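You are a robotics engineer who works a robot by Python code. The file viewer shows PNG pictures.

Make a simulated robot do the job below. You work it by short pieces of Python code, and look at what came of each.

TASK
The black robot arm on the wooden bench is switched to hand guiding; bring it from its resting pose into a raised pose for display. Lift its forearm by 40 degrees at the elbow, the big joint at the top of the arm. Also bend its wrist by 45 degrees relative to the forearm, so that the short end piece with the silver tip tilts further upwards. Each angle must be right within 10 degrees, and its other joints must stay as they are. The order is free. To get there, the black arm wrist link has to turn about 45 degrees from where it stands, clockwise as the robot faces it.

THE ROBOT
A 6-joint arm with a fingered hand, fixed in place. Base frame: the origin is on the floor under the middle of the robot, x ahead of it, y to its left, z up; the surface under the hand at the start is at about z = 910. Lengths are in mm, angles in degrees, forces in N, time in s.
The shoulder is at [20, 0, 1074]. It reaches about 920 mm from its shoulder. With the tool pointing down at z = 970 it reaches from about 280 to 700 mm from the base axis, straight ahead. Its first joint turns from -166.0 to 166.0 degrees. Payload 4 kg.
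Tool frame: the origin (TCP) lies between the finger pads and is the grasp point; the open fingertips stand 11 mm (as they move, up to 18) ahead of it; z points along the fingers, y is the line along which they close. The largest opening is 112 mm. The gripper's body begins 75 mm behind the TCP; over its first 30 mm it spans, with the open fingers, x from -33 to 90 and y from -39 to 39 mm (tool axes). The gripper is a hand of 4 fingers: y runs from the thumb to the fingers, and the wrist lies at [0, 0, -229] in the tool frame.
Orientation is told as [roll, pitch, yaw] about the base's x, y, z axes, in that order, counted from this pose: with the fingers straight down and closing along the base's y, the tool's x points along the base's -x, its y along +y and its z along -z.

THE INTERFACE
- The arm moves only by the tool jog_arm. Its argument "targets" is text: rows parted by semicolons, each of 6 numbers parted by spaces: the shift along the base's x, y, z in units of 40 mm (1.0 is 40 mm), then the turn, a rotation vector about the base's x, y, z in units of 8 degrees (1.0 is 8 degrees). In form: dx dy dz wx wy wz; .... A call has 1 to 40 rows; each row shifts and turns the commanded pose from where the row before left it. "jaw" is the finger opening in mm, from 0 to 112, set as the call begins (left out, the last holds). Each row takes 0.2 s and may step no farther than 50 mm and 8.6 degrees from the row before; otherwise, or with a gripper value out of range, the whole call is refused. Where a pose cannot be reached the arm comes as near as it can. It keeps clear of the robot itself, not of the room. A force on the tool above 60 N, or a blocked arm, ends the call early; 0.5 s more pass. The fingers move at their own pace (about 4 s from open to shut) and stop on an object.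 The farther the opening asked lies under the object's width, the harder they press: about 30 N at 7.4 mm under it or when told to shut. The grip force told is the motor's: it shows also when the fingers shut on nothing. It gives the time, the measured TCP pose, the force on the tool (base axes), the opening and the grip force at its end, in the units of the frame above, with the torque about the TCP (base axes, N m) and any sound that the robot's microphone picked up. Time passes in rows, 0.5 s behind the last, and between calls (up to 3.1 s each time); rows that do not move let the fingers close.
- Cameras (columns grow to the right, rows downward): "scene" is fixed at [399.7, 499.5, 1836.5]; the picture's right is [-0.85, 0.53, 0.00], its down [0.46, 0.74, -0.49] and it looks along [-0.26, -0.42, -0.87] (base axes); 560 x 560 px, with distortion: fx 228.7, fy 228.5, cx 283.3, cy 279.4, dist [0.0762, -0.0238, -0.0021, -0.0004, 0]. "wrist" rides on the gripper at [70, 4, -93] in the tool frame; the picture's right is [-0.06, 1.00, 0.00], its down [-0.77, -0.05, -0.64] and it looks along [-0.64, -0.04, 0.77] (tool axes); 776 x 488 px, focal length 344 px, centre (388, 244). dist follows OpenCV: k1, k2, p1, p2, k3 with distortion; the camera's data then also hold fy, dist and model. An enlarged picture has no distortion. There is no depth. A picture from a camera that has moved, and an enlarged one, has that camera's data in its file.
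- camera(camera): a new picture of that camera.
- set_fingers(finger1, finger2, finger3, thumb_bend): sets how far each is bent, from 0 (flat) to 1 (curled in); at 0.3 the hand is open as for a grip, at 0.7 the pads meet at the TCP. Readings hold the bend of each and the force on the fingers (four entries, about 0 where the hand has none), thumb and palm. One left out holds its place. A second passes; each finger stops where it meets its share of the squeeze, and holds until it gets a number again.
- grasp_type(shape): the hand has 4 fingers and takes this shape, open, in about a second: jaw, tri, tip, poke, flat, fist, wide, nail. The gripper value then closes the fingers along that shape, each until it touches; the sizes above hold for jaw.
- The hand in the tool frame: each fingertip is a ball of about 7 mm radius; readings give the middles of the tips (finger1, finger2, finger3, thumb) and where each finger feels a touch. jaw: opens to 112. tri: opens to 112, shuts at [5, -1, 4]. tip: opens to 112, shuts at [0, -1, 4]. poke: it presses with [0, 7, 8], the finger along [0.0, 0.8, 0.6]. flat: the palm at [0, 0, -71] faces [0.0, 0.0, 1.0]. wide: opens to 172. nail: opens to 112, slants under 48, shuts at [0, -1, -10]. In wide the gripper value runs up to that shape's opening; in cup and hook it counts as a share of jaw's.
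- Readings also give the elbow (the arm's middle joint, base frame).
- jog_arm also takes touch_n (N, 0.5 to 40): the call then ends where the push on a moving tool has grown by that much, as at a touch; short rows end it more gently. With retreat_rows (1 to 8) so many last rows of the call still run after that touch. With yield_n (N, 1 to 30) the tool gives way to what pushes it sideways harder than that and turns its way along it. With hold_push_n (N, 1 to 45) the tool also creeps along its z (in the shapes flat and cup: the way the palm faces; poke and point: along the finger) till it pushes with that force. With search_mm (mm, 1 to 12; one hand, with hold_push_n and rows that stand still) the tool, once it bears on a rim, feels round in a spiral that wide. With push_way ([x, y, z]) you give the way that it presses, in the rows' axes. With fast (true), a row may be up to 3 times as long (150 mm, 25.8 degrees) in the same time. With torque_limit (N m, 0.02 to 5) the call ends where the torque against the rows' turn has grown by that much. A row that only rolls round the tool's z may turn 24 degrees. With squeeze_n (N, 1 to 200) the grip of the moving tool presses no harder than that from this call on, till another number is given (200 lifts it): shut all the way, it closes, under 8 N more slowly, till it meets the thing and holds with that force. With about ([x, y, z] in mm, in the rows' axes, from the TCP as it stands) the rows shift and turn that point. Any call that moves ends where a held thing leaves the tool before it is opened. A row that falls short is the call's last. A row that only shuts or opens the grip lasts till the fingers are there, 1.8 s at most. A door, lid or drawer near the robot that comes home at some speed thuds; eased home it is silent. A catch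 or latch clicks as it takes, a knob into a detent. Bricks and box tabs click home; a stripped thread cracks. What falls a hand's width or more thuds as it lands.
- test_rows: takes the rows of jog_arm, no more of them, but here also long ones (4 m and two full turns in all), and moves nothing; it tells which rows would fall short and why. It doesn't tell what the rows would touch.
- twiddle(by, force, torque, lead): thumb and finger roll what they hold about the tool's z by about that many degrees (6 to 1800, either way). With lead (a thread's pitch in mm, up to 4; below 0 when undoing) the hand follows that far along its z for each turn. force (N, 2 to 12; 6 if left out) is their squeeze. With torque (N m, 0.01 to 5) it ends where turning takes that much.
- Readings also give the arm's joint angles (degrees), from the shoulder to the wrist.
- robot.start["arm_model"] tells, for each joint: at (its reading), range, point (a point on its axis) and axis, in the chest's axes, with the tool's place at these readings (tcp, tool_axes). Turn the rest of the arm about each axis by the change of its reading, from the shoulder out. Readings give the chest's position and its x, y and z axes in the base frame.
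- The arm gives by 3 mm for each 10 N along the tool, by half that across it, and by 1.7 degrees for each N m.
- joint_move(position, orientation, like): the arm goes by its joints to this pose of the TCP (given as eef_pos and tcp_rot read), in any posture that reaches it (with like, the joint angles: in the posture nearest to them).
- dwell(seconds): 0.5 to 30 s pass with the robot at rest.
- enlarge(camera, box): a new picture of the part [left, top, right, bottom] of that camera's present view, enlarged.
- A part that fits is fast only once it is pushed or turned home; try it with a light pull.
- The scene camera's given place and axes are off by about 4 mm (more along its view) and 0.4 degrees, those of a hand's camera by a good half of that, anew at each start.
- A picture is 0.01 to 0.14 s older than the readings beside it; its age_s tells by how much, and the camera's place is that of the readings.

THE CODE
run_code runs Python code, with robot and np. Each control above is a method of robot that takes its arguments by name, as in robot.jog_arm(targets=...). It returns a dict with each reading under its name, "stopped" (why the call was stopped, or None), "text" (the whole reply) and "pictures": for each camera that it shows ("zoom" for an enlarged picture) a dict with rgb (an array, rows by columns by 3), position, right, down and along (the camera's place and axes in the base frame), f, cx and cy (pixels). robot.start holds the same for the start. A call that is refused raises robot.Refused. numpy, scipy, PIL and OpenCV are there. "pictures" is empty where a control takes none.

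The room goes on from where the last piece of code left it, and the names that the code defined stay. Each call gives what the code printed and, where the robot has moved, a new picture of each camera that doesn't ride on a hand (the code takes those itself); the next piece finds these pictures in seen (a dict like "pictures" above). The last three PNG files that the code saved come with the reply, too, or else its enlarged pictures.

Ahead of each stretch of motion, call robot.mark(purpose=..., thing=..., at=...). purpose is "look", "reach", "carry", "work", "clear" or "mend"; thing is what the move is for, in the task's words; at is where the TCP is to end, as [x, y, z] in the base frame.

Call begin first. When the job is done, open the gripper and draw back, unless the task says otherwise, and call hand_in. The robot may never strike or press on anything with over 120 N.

Request:
begin()

```text
The code runs in /workdir/runs/start0.
time_s: 0.0
eef_pos: [291.4, -35.6, 1291.3]
tcp_rot: [0.1, 0.0, 0.0]
contact_force: [-0.3, -0.1, -0.7]
ft_torque: [-0.04, 0.01, 0.0]
opening: 111.7
gripper_force: 0.1
shape: jaw
bend: [0.3, 0.3, 0.3, 0.3]
finger forces: [0.0, 0.1, 0.0, 0.0, 0.0, 0.0]
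fingertips: [[19.0, 61.8, 4.7], [-0.3, 61.4, 4.9], [-19.8, 61.5, 5.1], [-0.7, -63.8, 3.0]]
joint angles: [7.6, -9.3, 0.0, 95.8, -0.1, 93.5, -97.5]
elbow: [-8.0, 3.9, 1463.7]
chest position: [-0.3, 0.1, 1074.4]
chest axes: [[1.0, 0.0, 0.0], [0.0, 1.0, 0.0], [0.0, 0.0, 1.0]]
at 0 s; pictures: scene
```

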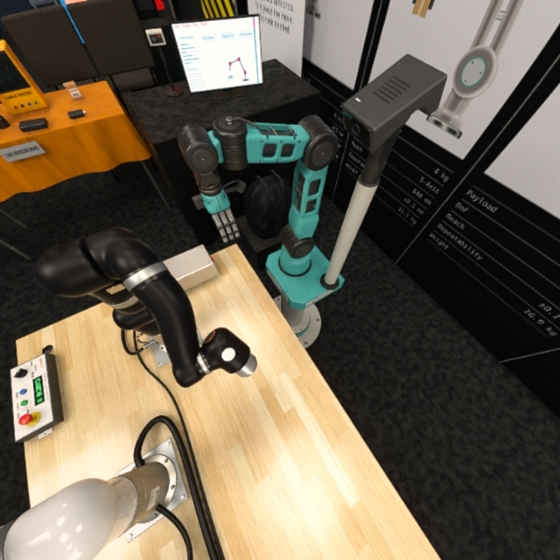

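```python
from PIL import Image
import json
print({k:v for k,v in robot.start.items() if k not in('pictures','text')})
for k,p in robot.start['pictures'].items():
    print(k,{a:b for a,b in p.items() if a!='rgb'})
r=robot.enlarge(camera='scene',box=[20,190,280,450])
Z0=r['pictures']['zoom']
print({a:b for a,b in Z0.items() if a!='rgb'},Z0['rgb'].shape)
Image.fromarray(Z0['rgb']).save('z0.png')
r=robot.camera(camera='wrist')
W0=r['pictures']['wrist']
print({a:b for a,b in W0.items() if a!='rgb'})
Image.fromarray(W0['rgb']).save('w0.png')
```

```text
{'stopped': None, 'time_s': 0.0, 'eef_pos': [291.4, -35.6, 1291.3], 'tcp_rot': [0.1, 0.0, 0.0], 'contact_force': [-0.3, -0.1, -0.7], 'ft_torque': [-0.04, 0.01, 0.0], 'opening': 111.7, 'gripper_force': 0.1, 'shape': 'jaw', 'bend': [0.3, 0.3, 0.3, 0.3], 'finger forces': [0.0, 0.1, 0.0, 0.0, 0.0, 0.0], 'fingertips': [[19.0, 61.8, 4.7], [-0.3, 61.4, 4.9], [-19.8, 61.5, 5.1], [-0.7, -63.8, 3.0]], 'joint angles': [7.6, -9.3, 0.0, 95.8, -0.1, 93.5, -97.5], 'elbow': [-8.0, 3.9, 1463.7], 'chest position': [-0.3, 0.1, 1074.4], 'chest axes': [[1.0, 0.0, 0.0], [0.0, 1.0, 0.0], [0.0, 0.0, 1.0]], 'arm_model': {'at': [7.61, -9.3, 0.0, 95.75, -0.12, 93.54, -97.5], 'range': [[-164.0, 164.0], [-84.0, 118.0], [0.0, 0.0], [2.0, 147.0], [-84.0, 84.0], [-115.0, 115.0], [-172.0, 172.0]], 'point': [[20.0, 0.0, -164.7], [20.0, 0.0, 0.0], [1.3, 2.5, 115.0], [-5.8, 3.4, 389.4], [213.4, -25.9, 440.4], [290.3, -36.0, 445.2], [290.3, -36.0, 375.2]], 'axis': [[0.0, 0.0, -1.0], [0.1325, 0.9912, 0.0], [0.0, 0.0, 0.0], [0.1325, 0.9912, 0.0], [0.0613, -0.0082, -0.9981], [0.1305, 0.9914, -0.0001], [0.0001, -0.0001, -1.0]], 'slides': [False, False, False, False, False, False, False], 'tcp': [290.3, -36.0, 216.5], 'tool_axes': [[-1.0, -0.0001, -0.0001], [-0.0001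, 1.0, -0.0001], [0.0001, -0.0001, -1.0]]}}
scene {'position': array([ 399.7,  499.5, 1836.5]), 'right': array([-0.8508,  0.5255,  0.    ]), 'down': array([ 0.4573,  0.7404, -0.4927]), 'along': array([-0.2589, -0.4192, -0.8702]), 'f': 228.7, 'cx': 283.3, 'cy': 279.4, 'fy': 228.5, 'dist': array([ 0.0762, -0.0238, -0.0021, -0.0004,  0.    ]), 'model': 'radial', 'age_s': 0.075}
wrist {'position': array([ 219.9,  -31.5, 1382. ]), 'right': array([6.240e-02, 9.981e-01, 4.000e-04]), 'down': array([ 0.7648, -0.0481,  0.6425]), 'along': array([ 0.6413, -0.0398, -0.7663]), 'f': 344.2, 'cx': 388.0, 'cy': 244.0, 'age_s': 0.016}
{'position': array([ 399.7,  499.5, 1836.5]), 'right': array([-0.8508,  0.5255,  0.    ]), 'down': array([ 0.4573,  0.7404, -0.4927]), 'along': array([-0.2589, -0.4192, -0.8702]), 'f': 503.7, 'cx': 557.4, 'cy': 194.5, 'age_s': 0.075} (560, 560, 3)
{'position': array([ 219.9,  -31.5, 1382. ]), 'right': array([6.240e-02, 9.981e-01, 4.000e-04]), 'down': array([ 0.7648, -0.0481,  0.6425]), 'along': array([ 0.6413, -0.0398, -0.7663]), 'f': 344.2, 'cx': 388.0, 'cy': 244.0, 'age_s': 0.016}
at 0 s; pictures: z0.png, w0.png
```

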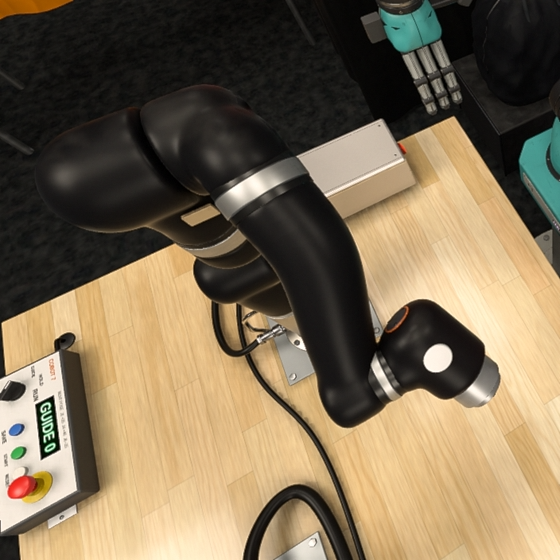

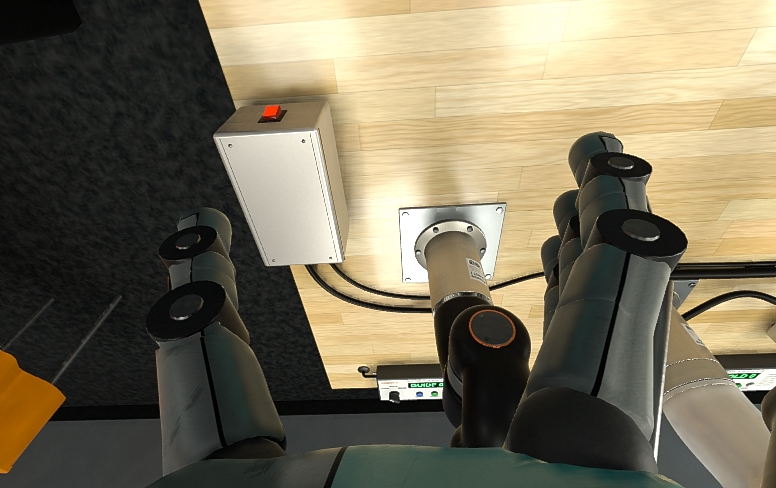

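```python
r=robot.enlarge(camera='wrist',box=[360,190,600,488])
Z1=r['pictures']['zoom']
print({a:b for a,b in Z1.items() if a!='rgb'},Z1['rgb'].shape)
def gam(a,g=0.55): return (255*(a/255.)**g).astype(np.uint8)
Image.fromarray(gam(Z1['rgb'])[::-1,::-1]).save('z1.png')
r=robot.enlarge(camera='scene',box=[160,300,270,410])
Z2=r['pictures']['zoom']
print({a:b for a,b in Z2.items() if a!='rgb'},Z2['rgb'].shape)
Image.fromarray(gam(Z2['rgb'])).resize((1120,1120),Image.LANCZOS).save('z2.png')
r=robot.enlarge(camera='scene',box=[25,205,195,375])
Z3=r['pictures']['zoom']
print({a:b for a,b in Z3.items() if a!='rgb'},Z3['rgb'].shape)
Image.fromarray(gam(Z3['rgb'])).resize((1120,1120),Image.LANCZOS).save('z3.png')
```

```text
{'position': array([ 219.9,  -31.5, 1382. ]), 'right': array([6.240e-02, 9.981e-01, 4.000e-04]), 'down': array([ 0.7648, -0.0481,  0.6425]), 'along': array([ 0.6413, -0.0398, -0.7663]), 'f': 563.7, 'cx': 237.3, 'cy': 88.4, 'age_s': 0.016} (488, 776, 3)
{'position': array([ 399.7,  499.5, 1836.5]), 'right': array([-0.8508,  0.5255,  0.    ]), 'down': array([ 0.4573,  0.7404, -0.4927]), 'along': array([-0.2589, -0.4192, -0.8702]), 'f': 1185.6, 'cx': 626.8, 'cy': -105.4, 'age_s': 0.075} (560, 560, 3)
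{'position': array([ 399.7,  499.5, 1836.5]), 'right': array([-0.8508,  0.5255,  0.    ]), 'down': array([ 0.4573,  0.7404, -0.4927]), 'along': array([-0.2589, -0.4192, -0.8702]), 'f': 767.4, 'cx': 835.0, 'cy': 244.7, 'age_s': 0.075} (560, 560, 3)
at 0 s; pictures: z1.png, z2.png, z3.png
```

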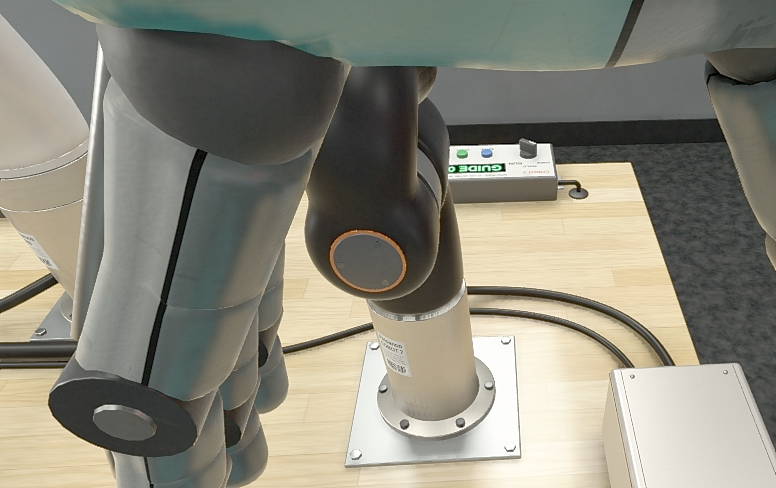

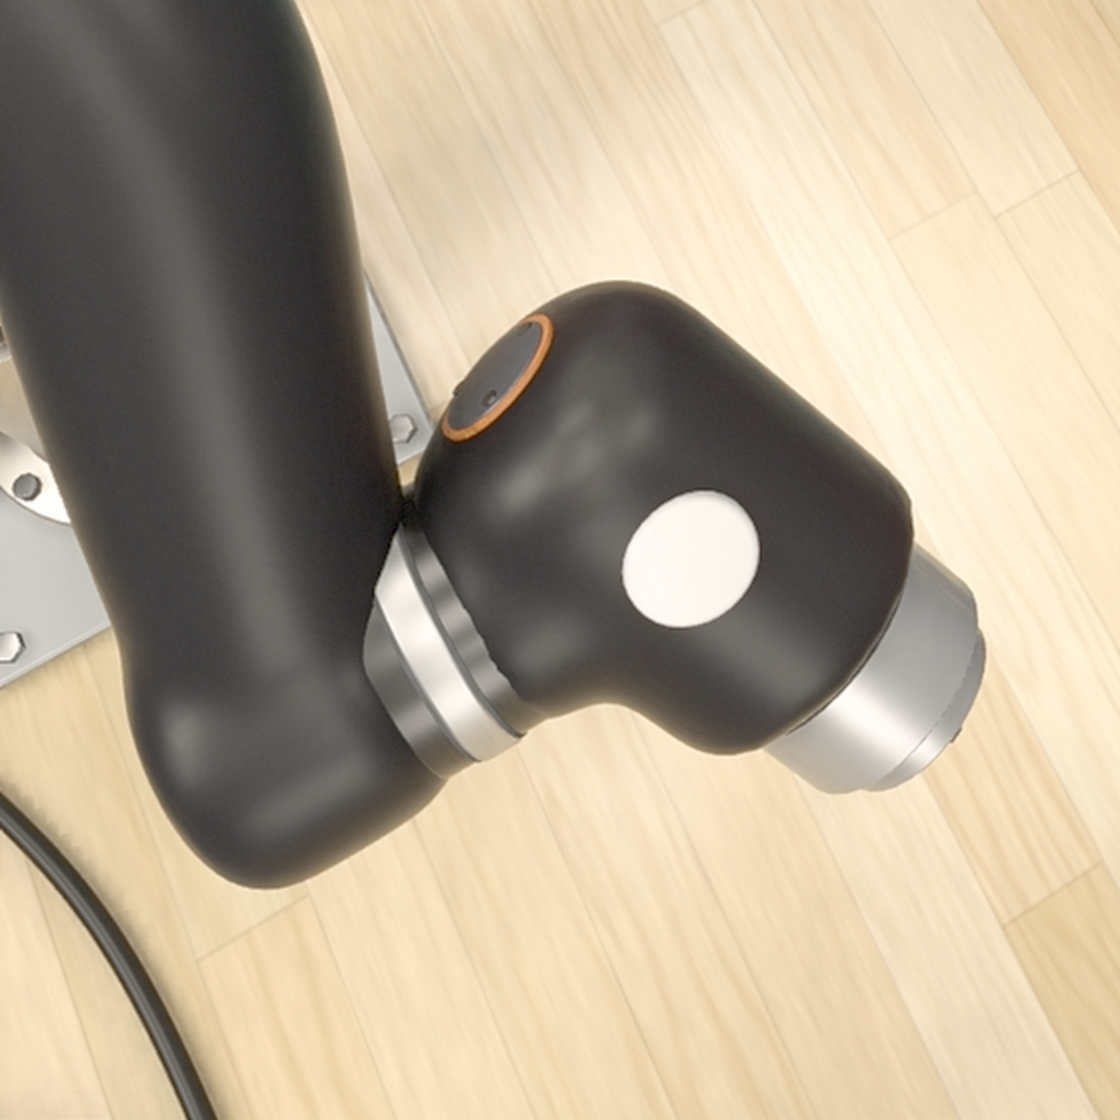

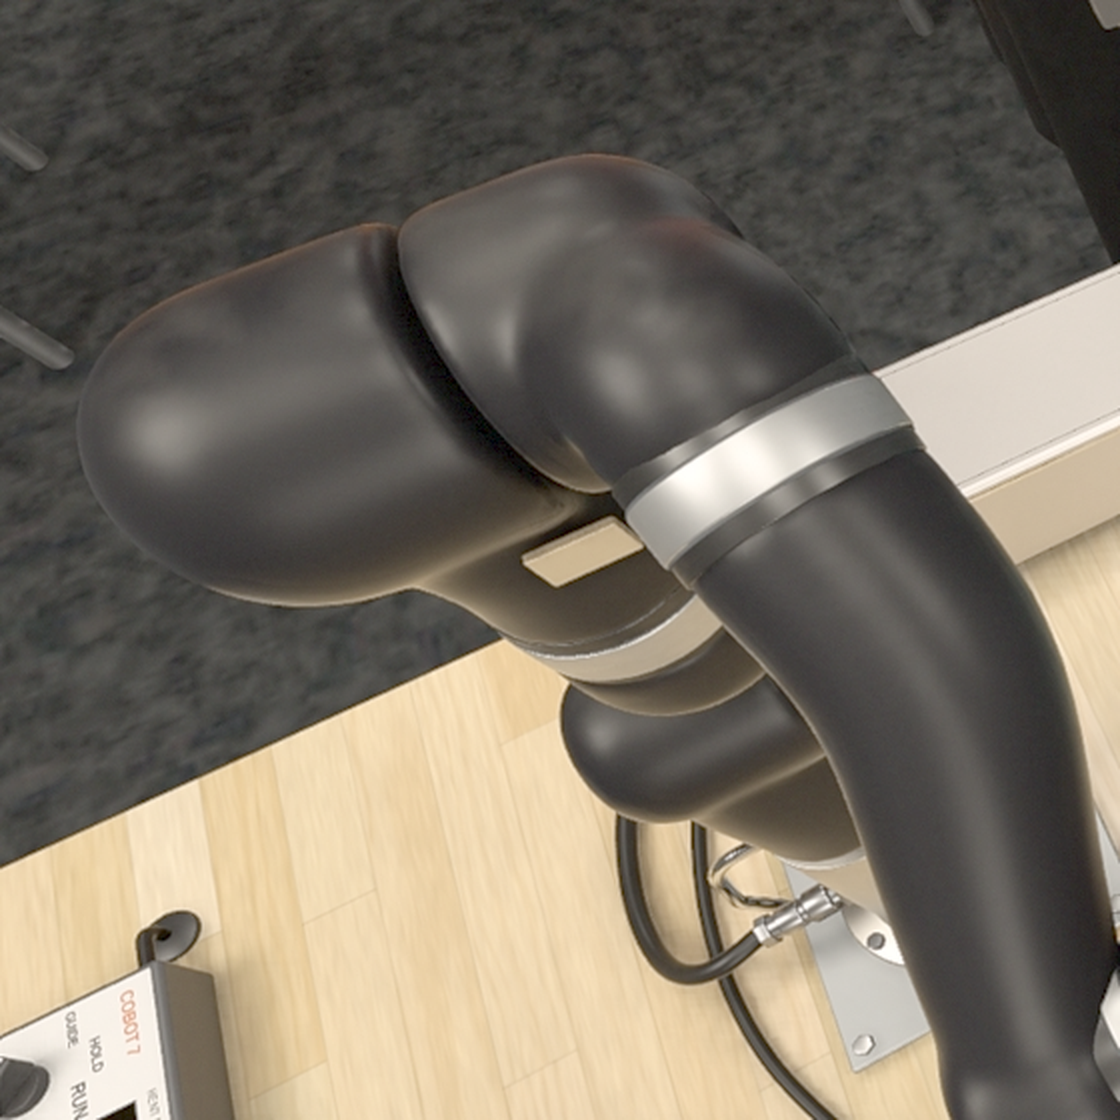

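```python
import cv2
def ray(P,u,v):
    if 'dist' in P:
        K=np.array([[P['f'],0,P['cx']],[0,P['fy'],P['cy']],[0,0,1]])
        x,y=cv2.undistortPoints(np.array([[[u,v]]],float),K,P['dist'])[0,0]
    else:
        x,y=(u-P['cx'])/P['f'],(v-P['cy'])/P['f']
    d=P['along']+x*P['right']+y*P['down']
    return np.array(P['position']),d/np.linalg.norm(d)
def proj(P,X):
    X=np.atleast_2d(X)-P['position']
    c=np.stack([X@P['right'],X@P['down'],X@P['along']],1)
    if 'dist' in P:
        K=np.array([[P['f'],0,P['cx']],[0,P['fy'],P['cy']],[0,0,1]])
        return cv2.projectPoints(c,np.zeros(3),np.zeros(3),K,P['dist'])[0][:,0]
    return np.stack([P['cx']+P['f']*c[:,0]/c[:,2],P['cy']+P['f']*c[:,1]/c[:,2]],1)
def onplane(P,u,v,val,ax=2):
    o,d=ray(P,u,v); return o+d*(val-o[ax])/d[ax]
def tri(*rs):
    A=sum(np.eye(3)-np.outer(d,d) for o,d in rs); b=sum((np.eye(3)-np.outer(d,d))@o for o,d in rs)
    X=np.linalg.solve(A,b); return X,[np.linalg.norm(np.cross(X-o,d)) for o,d in rs]
np.set_printoptions(precision=1,suppress=True)
def f1(u,v): return (775-u,487-v)
for n,p in dict(nearL=(356,455),nearR=(509,447),farR=(505,340),farL=(374,345)).items():
    print(n,onplane(Z1,*f1(*p),920))
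print(onplane(Z2,403/2,429/2,920),onplane(Z2,8/2,647/2,920),onplane(Z3,864/2,1043/2,920))
print(tri(ray(Z1,*f1(356,455)),ray(Z2,403/2,429/2)))
print(tri(ray(Z1,*f1(374,345)),ray(Z2,8/2,647/2)))
print(ray(Z1,*f1(368,260)))
for x in (480,500,520,540,560,600): print(onplane(Z1,*f1(368,260),x,0))
r=robot.enlarge(camera='scene',box=[80,240,180,340])
Z4=r['pictures']['zoom']
Image.fromarray(gam(Z4['rgb'])).resize((1120,1120),Image.LANCZOS).save('z4.png')
r=robot.enlarge(camera='scene',box=[0,340,110,450])
Z5=r['pictures']['zoom']
Image.fromarray(Z5['rgb']).resize((1120,1120),Image.LANCZOS).save('z5.png')
S0=robot.start['pictures']['scene']
Image.fromarray(gam(S0['rgb'],0.7)).resize((1120,1120),Image.LANCZOS).save('s0.png')
```

```text
nearL [545.3 128.  920. ]
nearR [545.4 -23.  920. ]
farR [698.4 -22.8 920. ]
farL [699.6 129.3 920. ]
[554.7 126.8 920. ] [708.7 125.9 920. ] [708.3 125.1 920. ]
(array([552.2, 127.8, 915.8]), [np.float64(3.934453248922786), np.float64(3.9344532489227055)])
(array([706.1, 128.3, 918.1]), [np.float64(3.9817245945690725), np.float64(3.9817245945690565)])
(array([ 219.9,  -31.5, 1382. ]), array([ 0.8,  0.2, -0.6]))
[ 480.    44.8 1195.5]
[ 500.    50.7 1181.1]
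[ 520.    56.6 1166.8]
[ 540.    62.4 1152.5]
[ 560.    68.3 1138.1]
[ 600.    80.  1109.4]
at 0 s; pictures: z4.png, z5.png, s0.png
```

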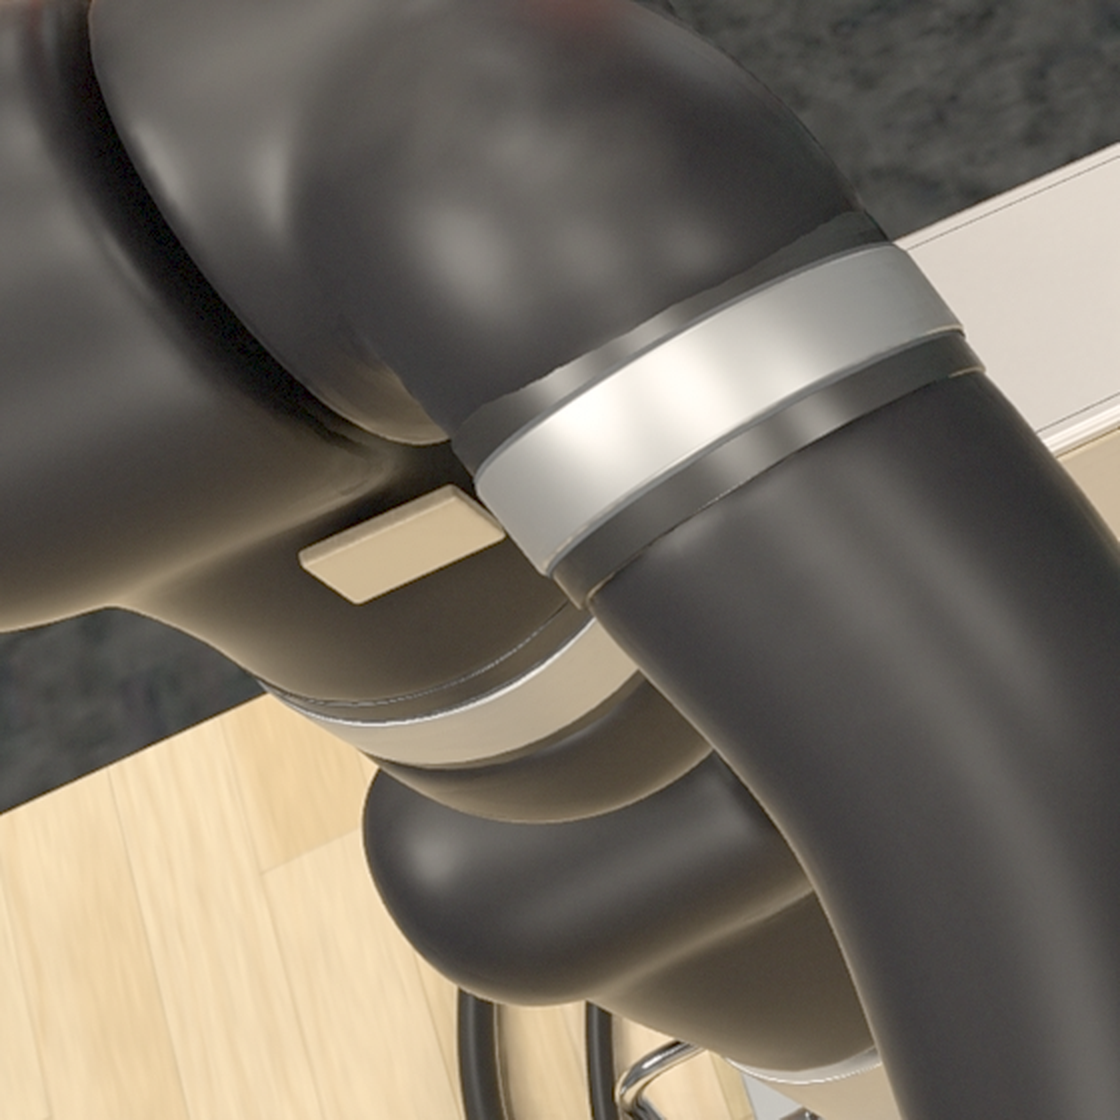

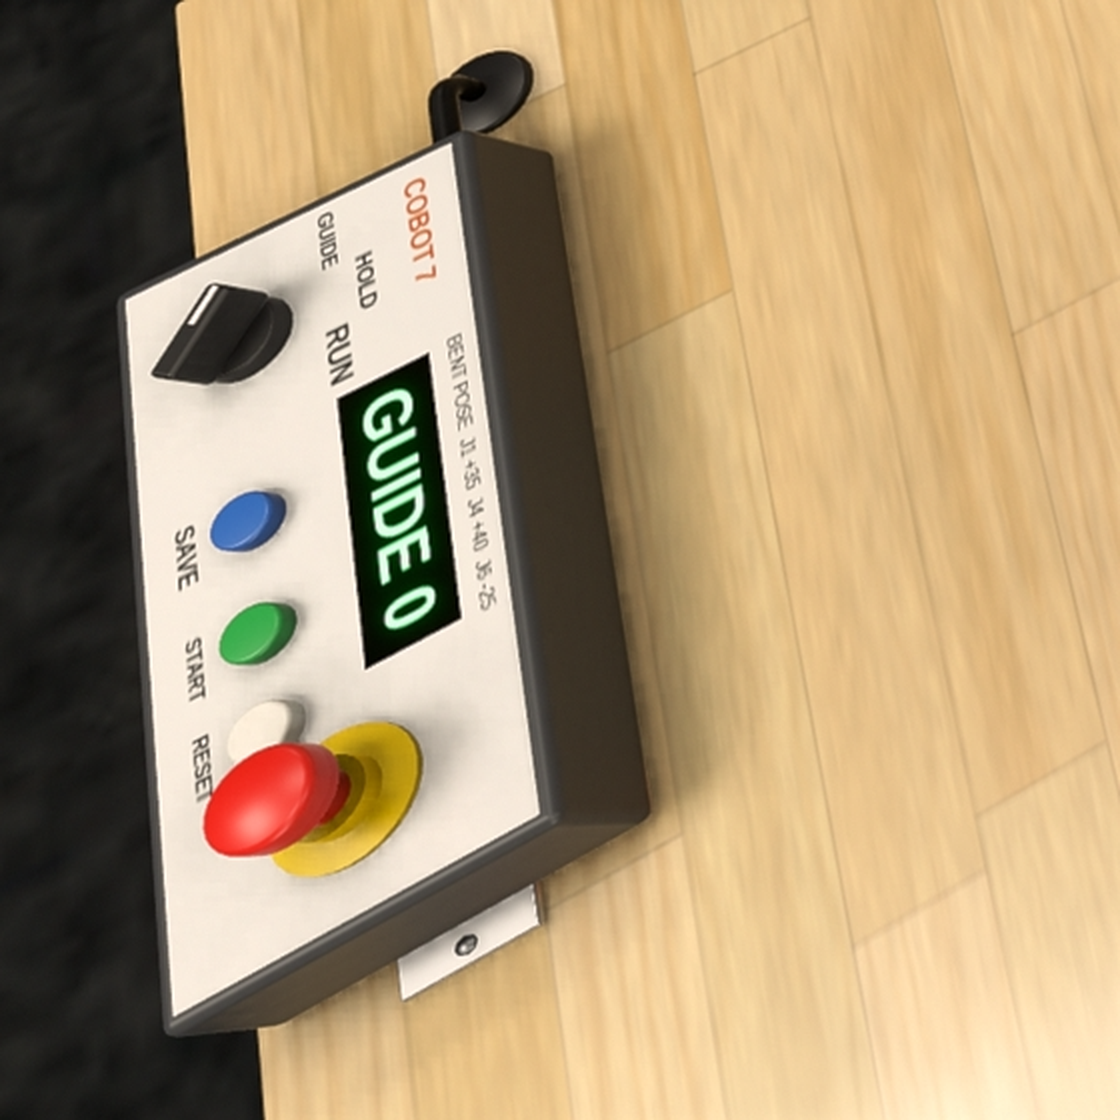

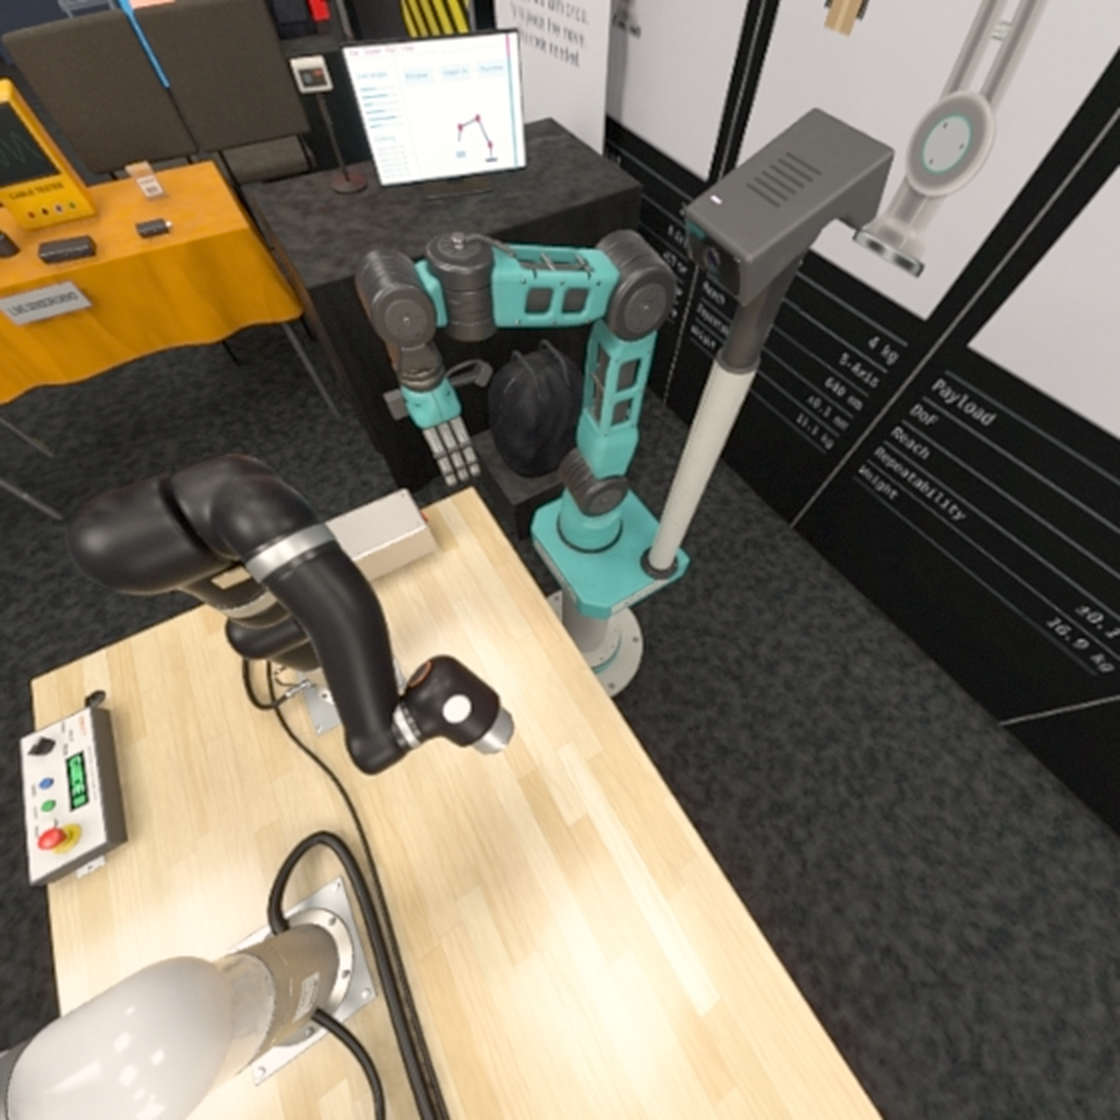

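```python
for x in (611,631,651):
  print('x',x)
  print('cap6',onplane(Z2,498/2,378/2,x,0))
  print('tipbase',onplane(Z2,840/2,645/2,x,0))
  print('tipend',onplane(Z2,915/2,705/2,x,0))
  print('ring6',onplane(Z2,460/2,640/2,x+40,0),onplane(Z2,460/2,640/2,x+20,0))
  print('ring5',onplane(Z3,772/2,468/2,x,0))
  print('ring3',onplane(Z4,490/2,580/2,x,0))
  print('elbow',onplane(Z3,490/2,365/2,x+30,0))
```

```text
x 611
cap6 [ 611.  -177.2  168.9]
tipbase [  611.   -444.3 -2223.2]
tipend [  611.   -623.  -3878.5]
ring6 [651.   63.6 451.2] [631.   98.3 561.5]
ring5 [ 611.  -170.2 1052. ]
ring3 [ 611.    43.  1278.6]
elbow [ 641.   -95.6 1277.1]
x 631
cap6 [ 631.  -241.3   11.1]
tipbase [  631.   -533.6 -2607.4]
tipend [  631.   -729.2 -4419.5]
ring6 [671.  29. 341.] [651.   63.6 451.2]
ring5 [ 631.  -233.6  977.7]
ring3 [ 631.    -0.2 1225.8]
elbow [ 661.  -144.9 1230.8]
x 651
cap6 [ 651.  -305.4 -146.7]
tipbase [  651.   -622.9 -2991.7]
tipend [  651.   -835.4 -4960.4]
ring6 [691.   -5.7 230.7] [671.  29. 341.]
ring5 [ 651.  -297.   903.4]
ring3 [ 651.   -43.4 1173. ]
elbow [ 681.  -194.2 1184.4]
at 0 s; pictures: none, as the robot has not moved
```

```python
from scipy.spatial.transform import Rotation as Rot, Slerp
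from scipy.optimize import least_squares
RH=np.diag([-1.,1,-1])
def Rof(rpy): return Rot.from_euler('xyz',rpy,degrees=True).as_matrix()@RH
def rpyof(R): return Rot.from_matrix(R@RH).as_euler('xyz',degrees=True)
def Rv(ax,deg): ax=np.array(ax,float); return Rot.from_rotvec(ax/np.linalg.norm(ax)*np.radians(deg)).as_matrix()
AM=robot.start['arm_model']; CH=np.array([0,0,1074.4])
def fk(q):
    R=np.eye(3);t=np.zeros(3);pts=[]
    for i in range(7):
        p=np.array(AM['point'][i]); pts.append(R@p+t+CH)
        if i==2: continue
        Ri=Rv(AM['axis'][i],q[i]-AM['at'][i])
        t=R@(p-Ri@p)+t; R=R@Ri
    return R@np.array(AM['tcp'])+t+CH, R@np.array(AM['tool_axes']).T, pts
def ik(p,R,q0):
    idx=[0,1,3,4,5,6]
    def f(x):
        q=np.zeros(7);q[idx]=x
        pp,RR,_=fk(q)
        return np.r_[pp-p,200*Rot.from_matrix(RR@R.T).as_rotvec()]
    s=least_squares(f,np.array(q0,float)[idx]); q=np.zeros(7);q[idx]=s.x
    return q,np.linalg.norm(s.fun)
def rows_of(poses,p0,R0):
    out=[]
    for p,R in poses:
        d=(p-p0)/40; w=np.degrees(Rot.from_matrix(R@R0.T).as_rotvec())/8
        out.append(' '.join('%.4f'%v for v in np.r_[d,w])); p0,R0=p,R
    return '; '.join(out)
def interp(p0,R0,p1,R1,n=None,mm=30,dg=7):
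    w=Rot.from_matrix(R1@R0.T).as_rotvec()
    if n is None: n=int(max(1,np.ceil(np.linalg.norm(p1-p0)/mm),np.ceil(np.degrees(np.linalg.norm(w))/dg)))
    return [(p0+(p1-p0)*k/n,Rot.from_rotvec(w*k/n).as_matrix()@R0) for k in range(1,n+1)]
P0=np.array(robot.start['eef_pos']);R0=Rof(robot.start['tcp_rot'])
RF=Rv([0,1,0],-90)@RH
def Rg(roll): return Rv([1,0,0],roll)@RF
q=AM['at']
for p,R in interp(P0,R0,np.array([330,310,1300.]),Rg(46),n=10):
    q,e=ik(p,R,q); print(p,q,round(e,1),'cam',p+R@np.array([70,4,-93]),R@np.array([-.64,-.04,.77])*10)
for p,roll in [((440,330,1300),46),((440,330,1330),91),((440,380,1430),111),((440,370,1530),131),((340,370,1530),131)]:
    q,e=ik(np.array(p,float),Rg(roll),q); print(p,roll,q,round(e,1))
```

```text
[ 295.3   -1.  1292.2] [ 20.1  -9.1   0.   95.4 -62.7  83.1 -43.5] 0.0 cam [ 212.5    2.1 1374.1] [ 7.4 -0.4 -6.7]
[ 299.1   33.5 1293. ] [  9.6 -17.1   0.  103.9 -34.8  74.3 -57.3] 0.0 cam [ 205.4   37.5 1362.1] [ 8.3 -0.5 -5.6]
[ 303.    68.1 1293.9] [ -5.9 -22.3   0.  110.1 -12.7  64.6 -60.3] 0.0 cam [ 200.4   74.4 1348.8] [ 9.  -0.7 -4.3]
[ 306.8  102.6 1294.8] [-29.1 -25.2   0.  115.4  13.4  53.1 -59.4] 0.0 cam [ 197.8  112.6 1334.5] [ 9.5 -1.1 -3. ]
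[ 310.7  137.2 1295.7] [-53.6 -25.    0.  119.9  37.3  40.4 -53.3] 0.0 cam [ 197.7  152.2 1319.7] [ 9.8 -1.5 -1.7]
[ 314.6  171.8 1296.5] [-71.5 -21.6   0.  123.9  53.8  28.4 -43.1] 0.0 cam [ 200.3  192.9 1304.9] [ 9.8 -2.1 -0.3]
[ 318.4  206.3 1297.4] [-81.9 -15.3   0.  127.   64.6  18.2 -31. ] 0.0 cam [ 205.6  234.5 1290.5] [ 9.6 -2.7  1. ]
[ 322.3  240.9 1298.3] [-87.2  -6.7   0.  128.5  73.1   9.9 -18.4] 0.0 cam [ 213.6  277.  1277. ] [ 9.2 -3.4  2.2]
[ 326.1  275.4 1299.1] [-89.2   3.5   0.  127.5  81.3   3.8  -6.3] 0.0 cam [ 224.1  319.9 1264.8] [ 8.5 -4.1  3.2]
[ 330.  310. 1300.] [-89.3  14.4   0.  123.4  89.6  -0.5   3.8] 0.0 cam [ 237.   363.1 1254.3] [ 7.7 -4.9  4.2]
(440, 330, 1300) 46 [-71.3  19.4   0.  110.8  75.5 -11.9  -5.4] 0.0
(440, 330, 1330) 91 [-71.2  17.    0.  106.6  74.2 -10.3  33.2] 0.0
(440, 380, 1430) 111 [-73.4  20.4   0.   77.2  73.5  -2.2  28.3] 0.0
(440, 370, 1530) 131 [-73.   23.5   0.   47.7  73.8   5.4  23. ] 0.0
(340, 370, 1530) 131 [-87.9  20.    0.   52.6  88.    0.6  23.6] 0.0
at 0 s; pictures: none, as the robot has not moved
```

```python
Ppre=np.array([325,290,1300.]); Rpre=Rv([0,0,1],15)@Rg(46)
path=interp(P0,R0,Ppre,Rpre,n=14)
print(robot.test_rows(targets=rows_of(path,P0,R0))['text'])
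robot.mark(purpose='reach',thing='black arm wrist link',at=[440,330,1300])
r=robot.jog_arm(targets=rows_of(path[:7],P0,R0),jaw=112)
print(r['text']); Pc,Rc=path[6]
print(Pc,rpyof(Rc))
W1=robot.camera(camera='wrist')['pictures']['wrist']
print({a:b for a,b in W1.items() if a!='rgb'})
Image.fromarray(gam(W1['rgb'],0.65)[::-1,::-1]).resize((1552,976),Image.LANCZOS).save('w1.png')
```

```text
would fall short: row 1, 2, 3, 4, 5, 6, 7, 8, 9, 10, 11, 12, 13, 14 (row 1: the arm can't take that pose from this posture; short by 19.0 mm and 5.0 degrees; another posture of the arm reaches the last pose)
fingertips at the last pose, as now bent (base frame): [[314.0, 346.0, 1331.0], [318.0, 333.0, 1344.0], [321.0, 320.0, 1357.0], [338.0, 248.0, 1253.0]]
time_s: 0.7
eef_pos: [292.4, -31.7, 1292.6]
tcp_rot: [0.5, -1.0, -0.5]
contact_force: [0.2, 0.2, 0.4]
ft_torque: [-0.02, 0.04, -0.04]
opening: 111.7
gripper_force: 0.1
shape: jaw
bend: [0.3, 0.3, 0.3, 0.3]
finger forces: [0.0, 0.1, 0.0, 0.1, 0.1, 0.0]
fingertips: [[19.0, 61.8, 4.7], [-0.3, 61.4, 4.9], [-19.8, 61.5, 5.1], [-0.7, -63.8, 3.0]]
joint angles: [3.8, -9.6, 0.0, 95.9, 12.3, 92.8, -105.6]
elbow: [-5.1, 2.5, 1461.6]
out of reach, approached as far as the arm can: row 1 (row 1: the arm can't take that pose from this posture; short by 18.0 mm and 5.0 degrees)
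joints allow a turn about the tool's z of: [290.0, -70.0]
chest position: [-0.3, 0.1, 1074.4]
chest axes: [[1.0, 0.0, 0.0], [0.0, 1.0, 0.0], [0.0, 0.0, 1.0]]
[ 308.2  127.2 1295.7] [ 31.4 -34.7 -22.8]
{'position': array([ 218.6,  -26.7, 1383.2]), 'right': array([0.1, 1. , 0. ]), 'down': array([ 0.8, -0.1,  0.7]), 'along': array([ 0.7, -0. , -0.8]), 'f': 344.2, 'cx': 388.0, 'cy': 244.0, 'age_s': 0.026}
at 1 s; pictures: scene, w1.png
```

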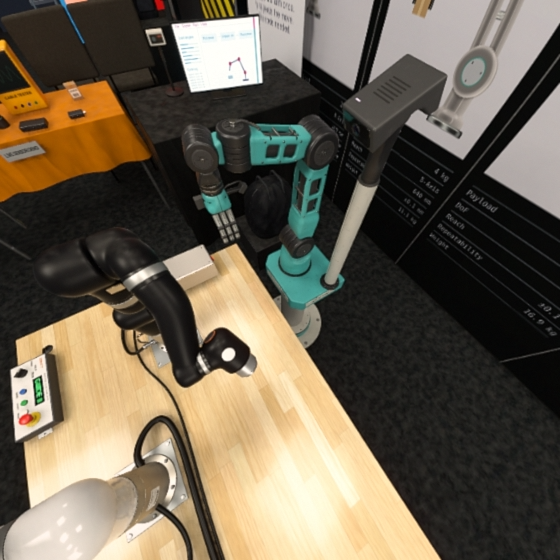

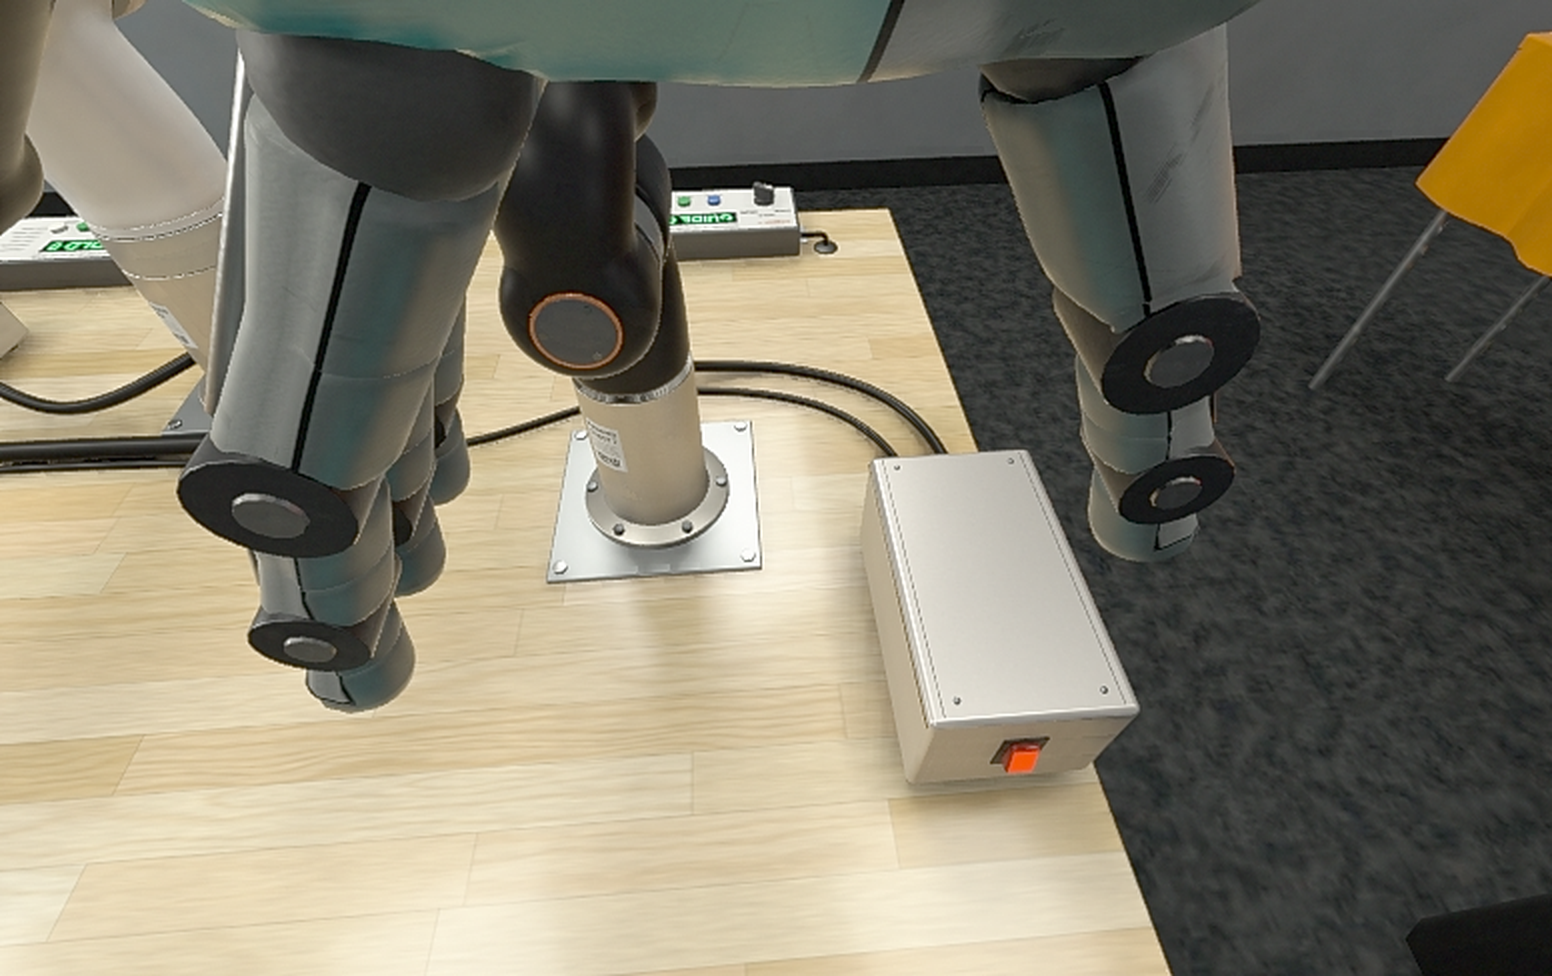

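```python
qn=np.array(r['joint angles']); Pc=np.array(r['eef_pos']); Rc=Rof(r['tcp_rot'])
print(fk(qn)[0],rpyof(fk(qn)[1]))
qpre,e=ik(Ppre,Rpre,[-70,5,0,120,60,0,0]); print(qpre,e)
jp=[]
for k in range(1,15):
    qq=qn+(qpre-qn)*k/14; p,R,_=fk(qq); jp.append((p,R))
    print(k,p,rpyof(R),qq,'cam',p+R@np.array([70,4,-93]),R@np.array([-.64,-.04,.77])*10)
print(robot.test_rows(targets=rows_of(jp,Pc,Rc))['text'])
```

```text
[ 291.   -32.2 1291.5] [ 0.5 -1.  -0.5]
[-88.1   2.4   0.  138.3  79.1 -13.    5.4] 2.492951346065948e-13
1 [ 314.5  -14.2 1272.3] [-0.7 -4.5 -6.6] [ -2.8  -8.7   0.   98.9  17.1  85.2 -97.7] cam [ 238.4   -0.3 1359.4] [ 6.9 -1.3 -7.2]
2 [ 334.3    3.9 1254.3] [ -1.5  -8.5 -12.5] [ -9.3  -7.9   0.  102.   21.8  77.7 -89.7] cam [ 254.7   28.2 1335.8] [ 7.2 -2.2 -6.7]
3 [ 350.9   21.8 1238.2] [ -1.8 -13.1 -18.1] [-15.9  -7.    0.  105.   26.6  70.1 -81.8] cam [ 268.2   56.  1312.7] [ 7.4 -3.1 -6. ]
4 [ 364.5   39.2 1224.4] [ -1.2 -18.3 -23.4] [-22.5  -6.2   0.  108.   31.4  62.6 -73.9] cam [ 279.1   82.6 1290.7] [ 7.6 -3.9 -5.3]
5 [ 375.6   56.3 1213.8] [  0.4 -23.9 -28.4] [-29.   -5.3   0.  111.   36.2  55.  -65.9] cam [ 287.7  107.7 1270.4] [ 7.7 -4.6 -4.4]
6 [ 384.4   73.5 1206.9] [  3.4 -29.9 -33.4] [-35.6  -4.5   0.  114.1  40.9  47.5 -58. ] cam [ 294.2  131.2 1252.7] [ 7.9 -5.1 -3.5]
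7 [ 391.2   91.5 1204.3] [  8.4 -35.9 -38.7] [-42.1  -3.6   0.  117.1  45.7  39.9 -50.1] cam [ 298.6  153.5 1238.4] [ 8.  -5.5 -2.5]
8 [ 395.7  111.1 1206.4] [ 15.6 -41.4 -44.7] [-48.7  -2.7   0.  120.1  50.5  32.3 -42.2] cam [ 300.9  175.1 1228.1] [ 8.1 -5.7 -1.4]
9 [ 397.5  133.1 1213.2] [ 25.5 -46.  -51.5] [-55.3  -1.9   0.  123.1  55.2  24.8 -34.2] cam [ 300.4  196.7 1222.3] [ 8.3 -5.7 -0.3]
10 [ 395.7  158.2 1224.5] [ 37.9 -49.  -59.2] [-61.8  -1.    0.  126.2  60.   17.2 -26.3] cam [ 296.5  219.1 1221.3] [ 8.4 -5.4  0.7]
11 [ 389.   186.9 1239.8] [ 52.  -50.1 -66.7] [-68.4  -0.2   0.  129.2  64.8   9.7 -18.4] cam [ 287.9  242.8 1224.8] [ 8.5 -5.   1.7]
12 [ 376.   219.  1258.2] [ 66.  -49.3 -72.6] [-75.    0.7   0.  132.2  69.5   2.1 -10.4] cam [ 273.4  267.5 1232.1] [ 8.6 -4.4  2.6]
13 [ 355.1  253.8 1278.8] [ 78.9 -47.  -75.5] [-81.5   1.5   0.  135.2  74.3  -5.4  -2.5] cam [ 251.6  292.8 1242.4] [ 8.7 -3.7  3.4]
14 [ 325.  290. 1300.] [ 90. -44. -75.] [-88.1   2.4   0.  138.3  79.1 -13.    5.4] cam [ 221.4  317.3 1254.3] [ 8.7 -2.7  4.2]
every row is in reach
fingertips at the last pose, as now bent (base frame): [[313.0, 347.0, 1329.0], [317.0, 334.0, 1342.0], [320.0, 321.0, 1355.0], [338.0, 248.0, 1252.0]]
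at 1 s; pictures: scene
```

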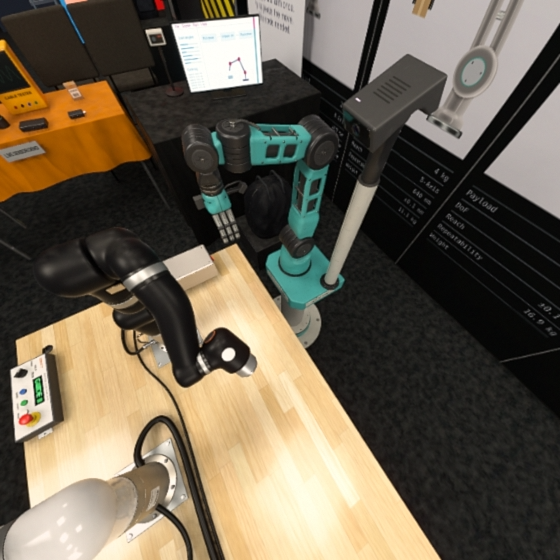

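```python
Pv=np.array([315,135,1305.]); Rvv=Rv([0,0,1],8)@Rv([1,0,0],12)@Rv([0,1,0],-55)@RH
qv,e=ik(Pv,Rvv,[-50,-20,0,120,35,40,-50]); print(qv,e,rpyof(Rvv))
def jpath(qa,qb,n,pa=None,show=True):
    out=[]
    off=np.zeros(3) if pa is None else pa-fk(qa)[0]
    for k in range(1,n+1):
        qq=qa+(qb-qa)*k/n; p,R,_=fk(qq); p=p+off*(1-k/n); out.append((p,R))
        if show: print(k,p,rpyof(R),qq,'cam',p+R@np.array([70,4,-93]),R@np.array([-.64,-.04,.77])*10)
    return out
jp=jpath(qn,qv,9,Pc); jp2=jpath(qv,qpre,7)
print(robot.test_rows(targets=rows_of(jp+jp2,Pc,Rc))['text'])
```

```text
[-55.  -29.2   0.  126.3  36.1  28.5 -70.4] 2.652934995203556e-13 [ 20.3 -53.2  -8.5]
1 [ 303.   -10.6 1286.4] [-0.7 -6.7 -0.5] [  -2.7  -11.8    0.    99.3   14.9   85.7 -101.7] cam [ 222.6   -4.7 1370.5] [ 7.3 -0.6 -6.9]
2 [ 311.3   10.  1282.2] [ -1.4 -12.7  -0.4] [ -9.3 -14.    0.  102.6  17.6  78.5 -97.8] cam [ 222.7   16.9 1357.5] [ 7.9 -0.6 -6.1]
3 [ 317.6   30.1 1279.9] [ -1.3 -18.7  -0.4] [-15.8 -16.1   0.  106.   20.2  71.4 -93.9] cam [ 221.5   36.7 1345.4] [ 8.5 -0.6 -5.2]
4 [ 321.8   49.5 1279.5] [ -0.5 -24.8  -0.4] [-22.3 -18.3   0.  109.4  22.9  64.2 -90. ] cam [ 219.3   54.9 1334.6] [ 9.  -0.5 -4.3]
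5 [ 324.1   68.1 1281. ] [  1.2 -30.8  -0.6] [-28.9 -20.5   0.  112.8  25.5  57.1 -86.1] cam [ 216.3   71.4 1325. ] [ 9.4 -0.3 -3.3]
6 [ 324.6   86.1 1284.4] [  3.9 -36.9  -1.3] [-35.4 -22.7   0.  116.1  28.2  49.9 -82.1] cam [ 212.8   86.3 1316.9] [ 9.7 -0.1 -2.3]
7 [ 323.3  103.2 1289.6] [  7.7 -42.7  -2.6] [-41.9 -24.8   0.  119.5  30.8  42.8 -78.2] cam [ 208.7   99.9 1310.3] [ 9.9  0.2 -1.3]
8 [ 320.1  119.5 1296.5] [ 13.1 -48.2  -4.9] [-48.5 -27.    0.  122.9  33.4  35.6 -74.3] cam [ 204.2  112.3 1305.3] [10.   0.5 -0.3]
9 [ 315.  135. 1305.] [ 20.3 -53.2  -8.5] [-55.  -29.2   0.  126.3  36.1  28.5 -70.4] cam [ 199.1  123.5 1301.9] [10.   0.8  0.7]
1 [ 331.9  149.1 1293. ] [ 28.5 -52.8 -21.6] [-59.7 -24.7   0.  128.   42.2  22.6 -59.6] cam [ 215.6  151.3 1287.7] [10.  -0.4  0.9]
2 [ 344.6  164.5 1284.5] [ 37.1 -52.7 -34. ] [-64.4 -20.2   0.  129.7  48.4  16.6 -48.8] cam [ 229.3  178.3 1275.1] [ 9.8 -1.4  1.2]
3 [ 352.8  182.1 1280.1] [ 46.9 -52.6 -45.8] [-69.2 -15.7   0.  131.4  54.5  10.7 -37.9] cam [ 239.6  204.9 1265. ] [ 9.6 -2.2  1.7]
4 [ 355.8  202.8 1280.2] [ 57.8 -51.8 -56.7] [-73.9 -11.1   0.  133.1  60.7   4.8 -27.1] cam [ 245.2  231.7 1257.9] [ 9.4 -2.8  2.3]
5 [ 353.   227.5 1284.3] [ 69.2 -50.1 -65.8] [-78.6  -6.6   0.  134.8  66.8  -1.1 -16.2] cam [ 245.1  259.2 1254.2] [ 9.1 -3.   2.9]
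6 [ 343.2  256.7 1291.3] [ 80.2 -47.4 -72.1] [-83.4  -2.1   0.  136.6  72.9  -7.1  -5.4] cam [ 237.6  287.8 1253.3] [ 8.9 -3.   3.5]
7 [ 325.  290. 1300.] [ 90. -44. -75.] [-88.1   2.4   0.  138.3  79.1 -13.    5.4] cam [ 221.4  317.3 1254.3] [ 8.7 -2.7  4.2]
every row is in reach
fingertips at the last pose, as now bent (base frame): [[313.0, 347.0, 1329.0], [317.0, 334.0, 1342.0], [320.0, 321.0, 1355.0], [337.0, 248.0, 1252.0]]
at 1 s; pictures: scene
```

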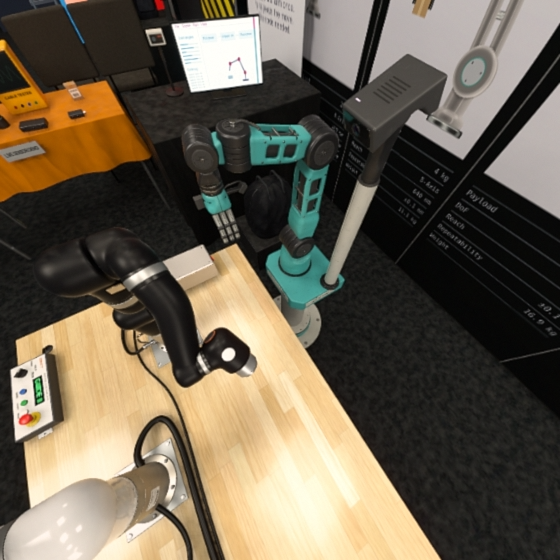

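```python
robot.mark(purpose='reach',thing='black arm wrist link',at=[440,330,1300])
r=robot.jog_arm(targets=rows_of(jp,Pc,Rc))
print(r['text']); Pc,Rc=jp[-1]
W1=robot.camera(camera='wrist')['pictures']['wrist']
np.set_printoptions(precision=3)
print({a:b for a,b in W1.items() if a!='rgb'})
np.set_printoptions(precision=1)
Image.fromarray(gam(W1['rgb'],0.65)[::-1,::-1]).resize((1552,976),Image.LANCZOS).save('w1.png')
```

```text
time_s: 3.0
eef_pos: [314.9, 135.4, 1301.4]
tcp_rot: [20.5, -53.5, -8.4]
contact_force: [0.0, 1.2, 0.4]
ft_torque: [0.01, -0.01, 0.02]
opening: 111.7
gripper_force: 0.0
shape: jaw
bend: [0.3, 0.3, 0.3, 0.3]
finger forces: [0.0, 0.1, 0.0, 0.0, 0.0, 0.0]
fingertips: [[19.0, 61.8, 4.7], [-0.3, 61.4, 4.9], [-19.8, 61.5, 5.1], [-0.7, -63.8, 3.0]]
joint angles: [-55.0, -29.3, 0.0, 127.3, 35.8, 27.5, -70.0]
elbow: [-70.9, -128.8, 1427.8]
joints allow a turn about the tool's z of: [240.0, -100.0]
chest position: [-0.4, 0.2, 1074.4]
chest axes: [[1.0, 0.0, 0.0], [0.0, 1.0, -0.0001], [0.0, 0.0001, 1.0]]
{'position': array([ 198.4,  123.8, 1298.5]), 'right': array([-0.102,  0.961,  0.259]), 'down': array([-0.054, -0.265,  0.963]), 'along': array([0.993, 0.084, 0.079]), 'f': 344.2, 'cx': 388.0, 'cy': 244.0, 'age_s': 0.04}
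at 3 s; pictures: scene, w1.png
```

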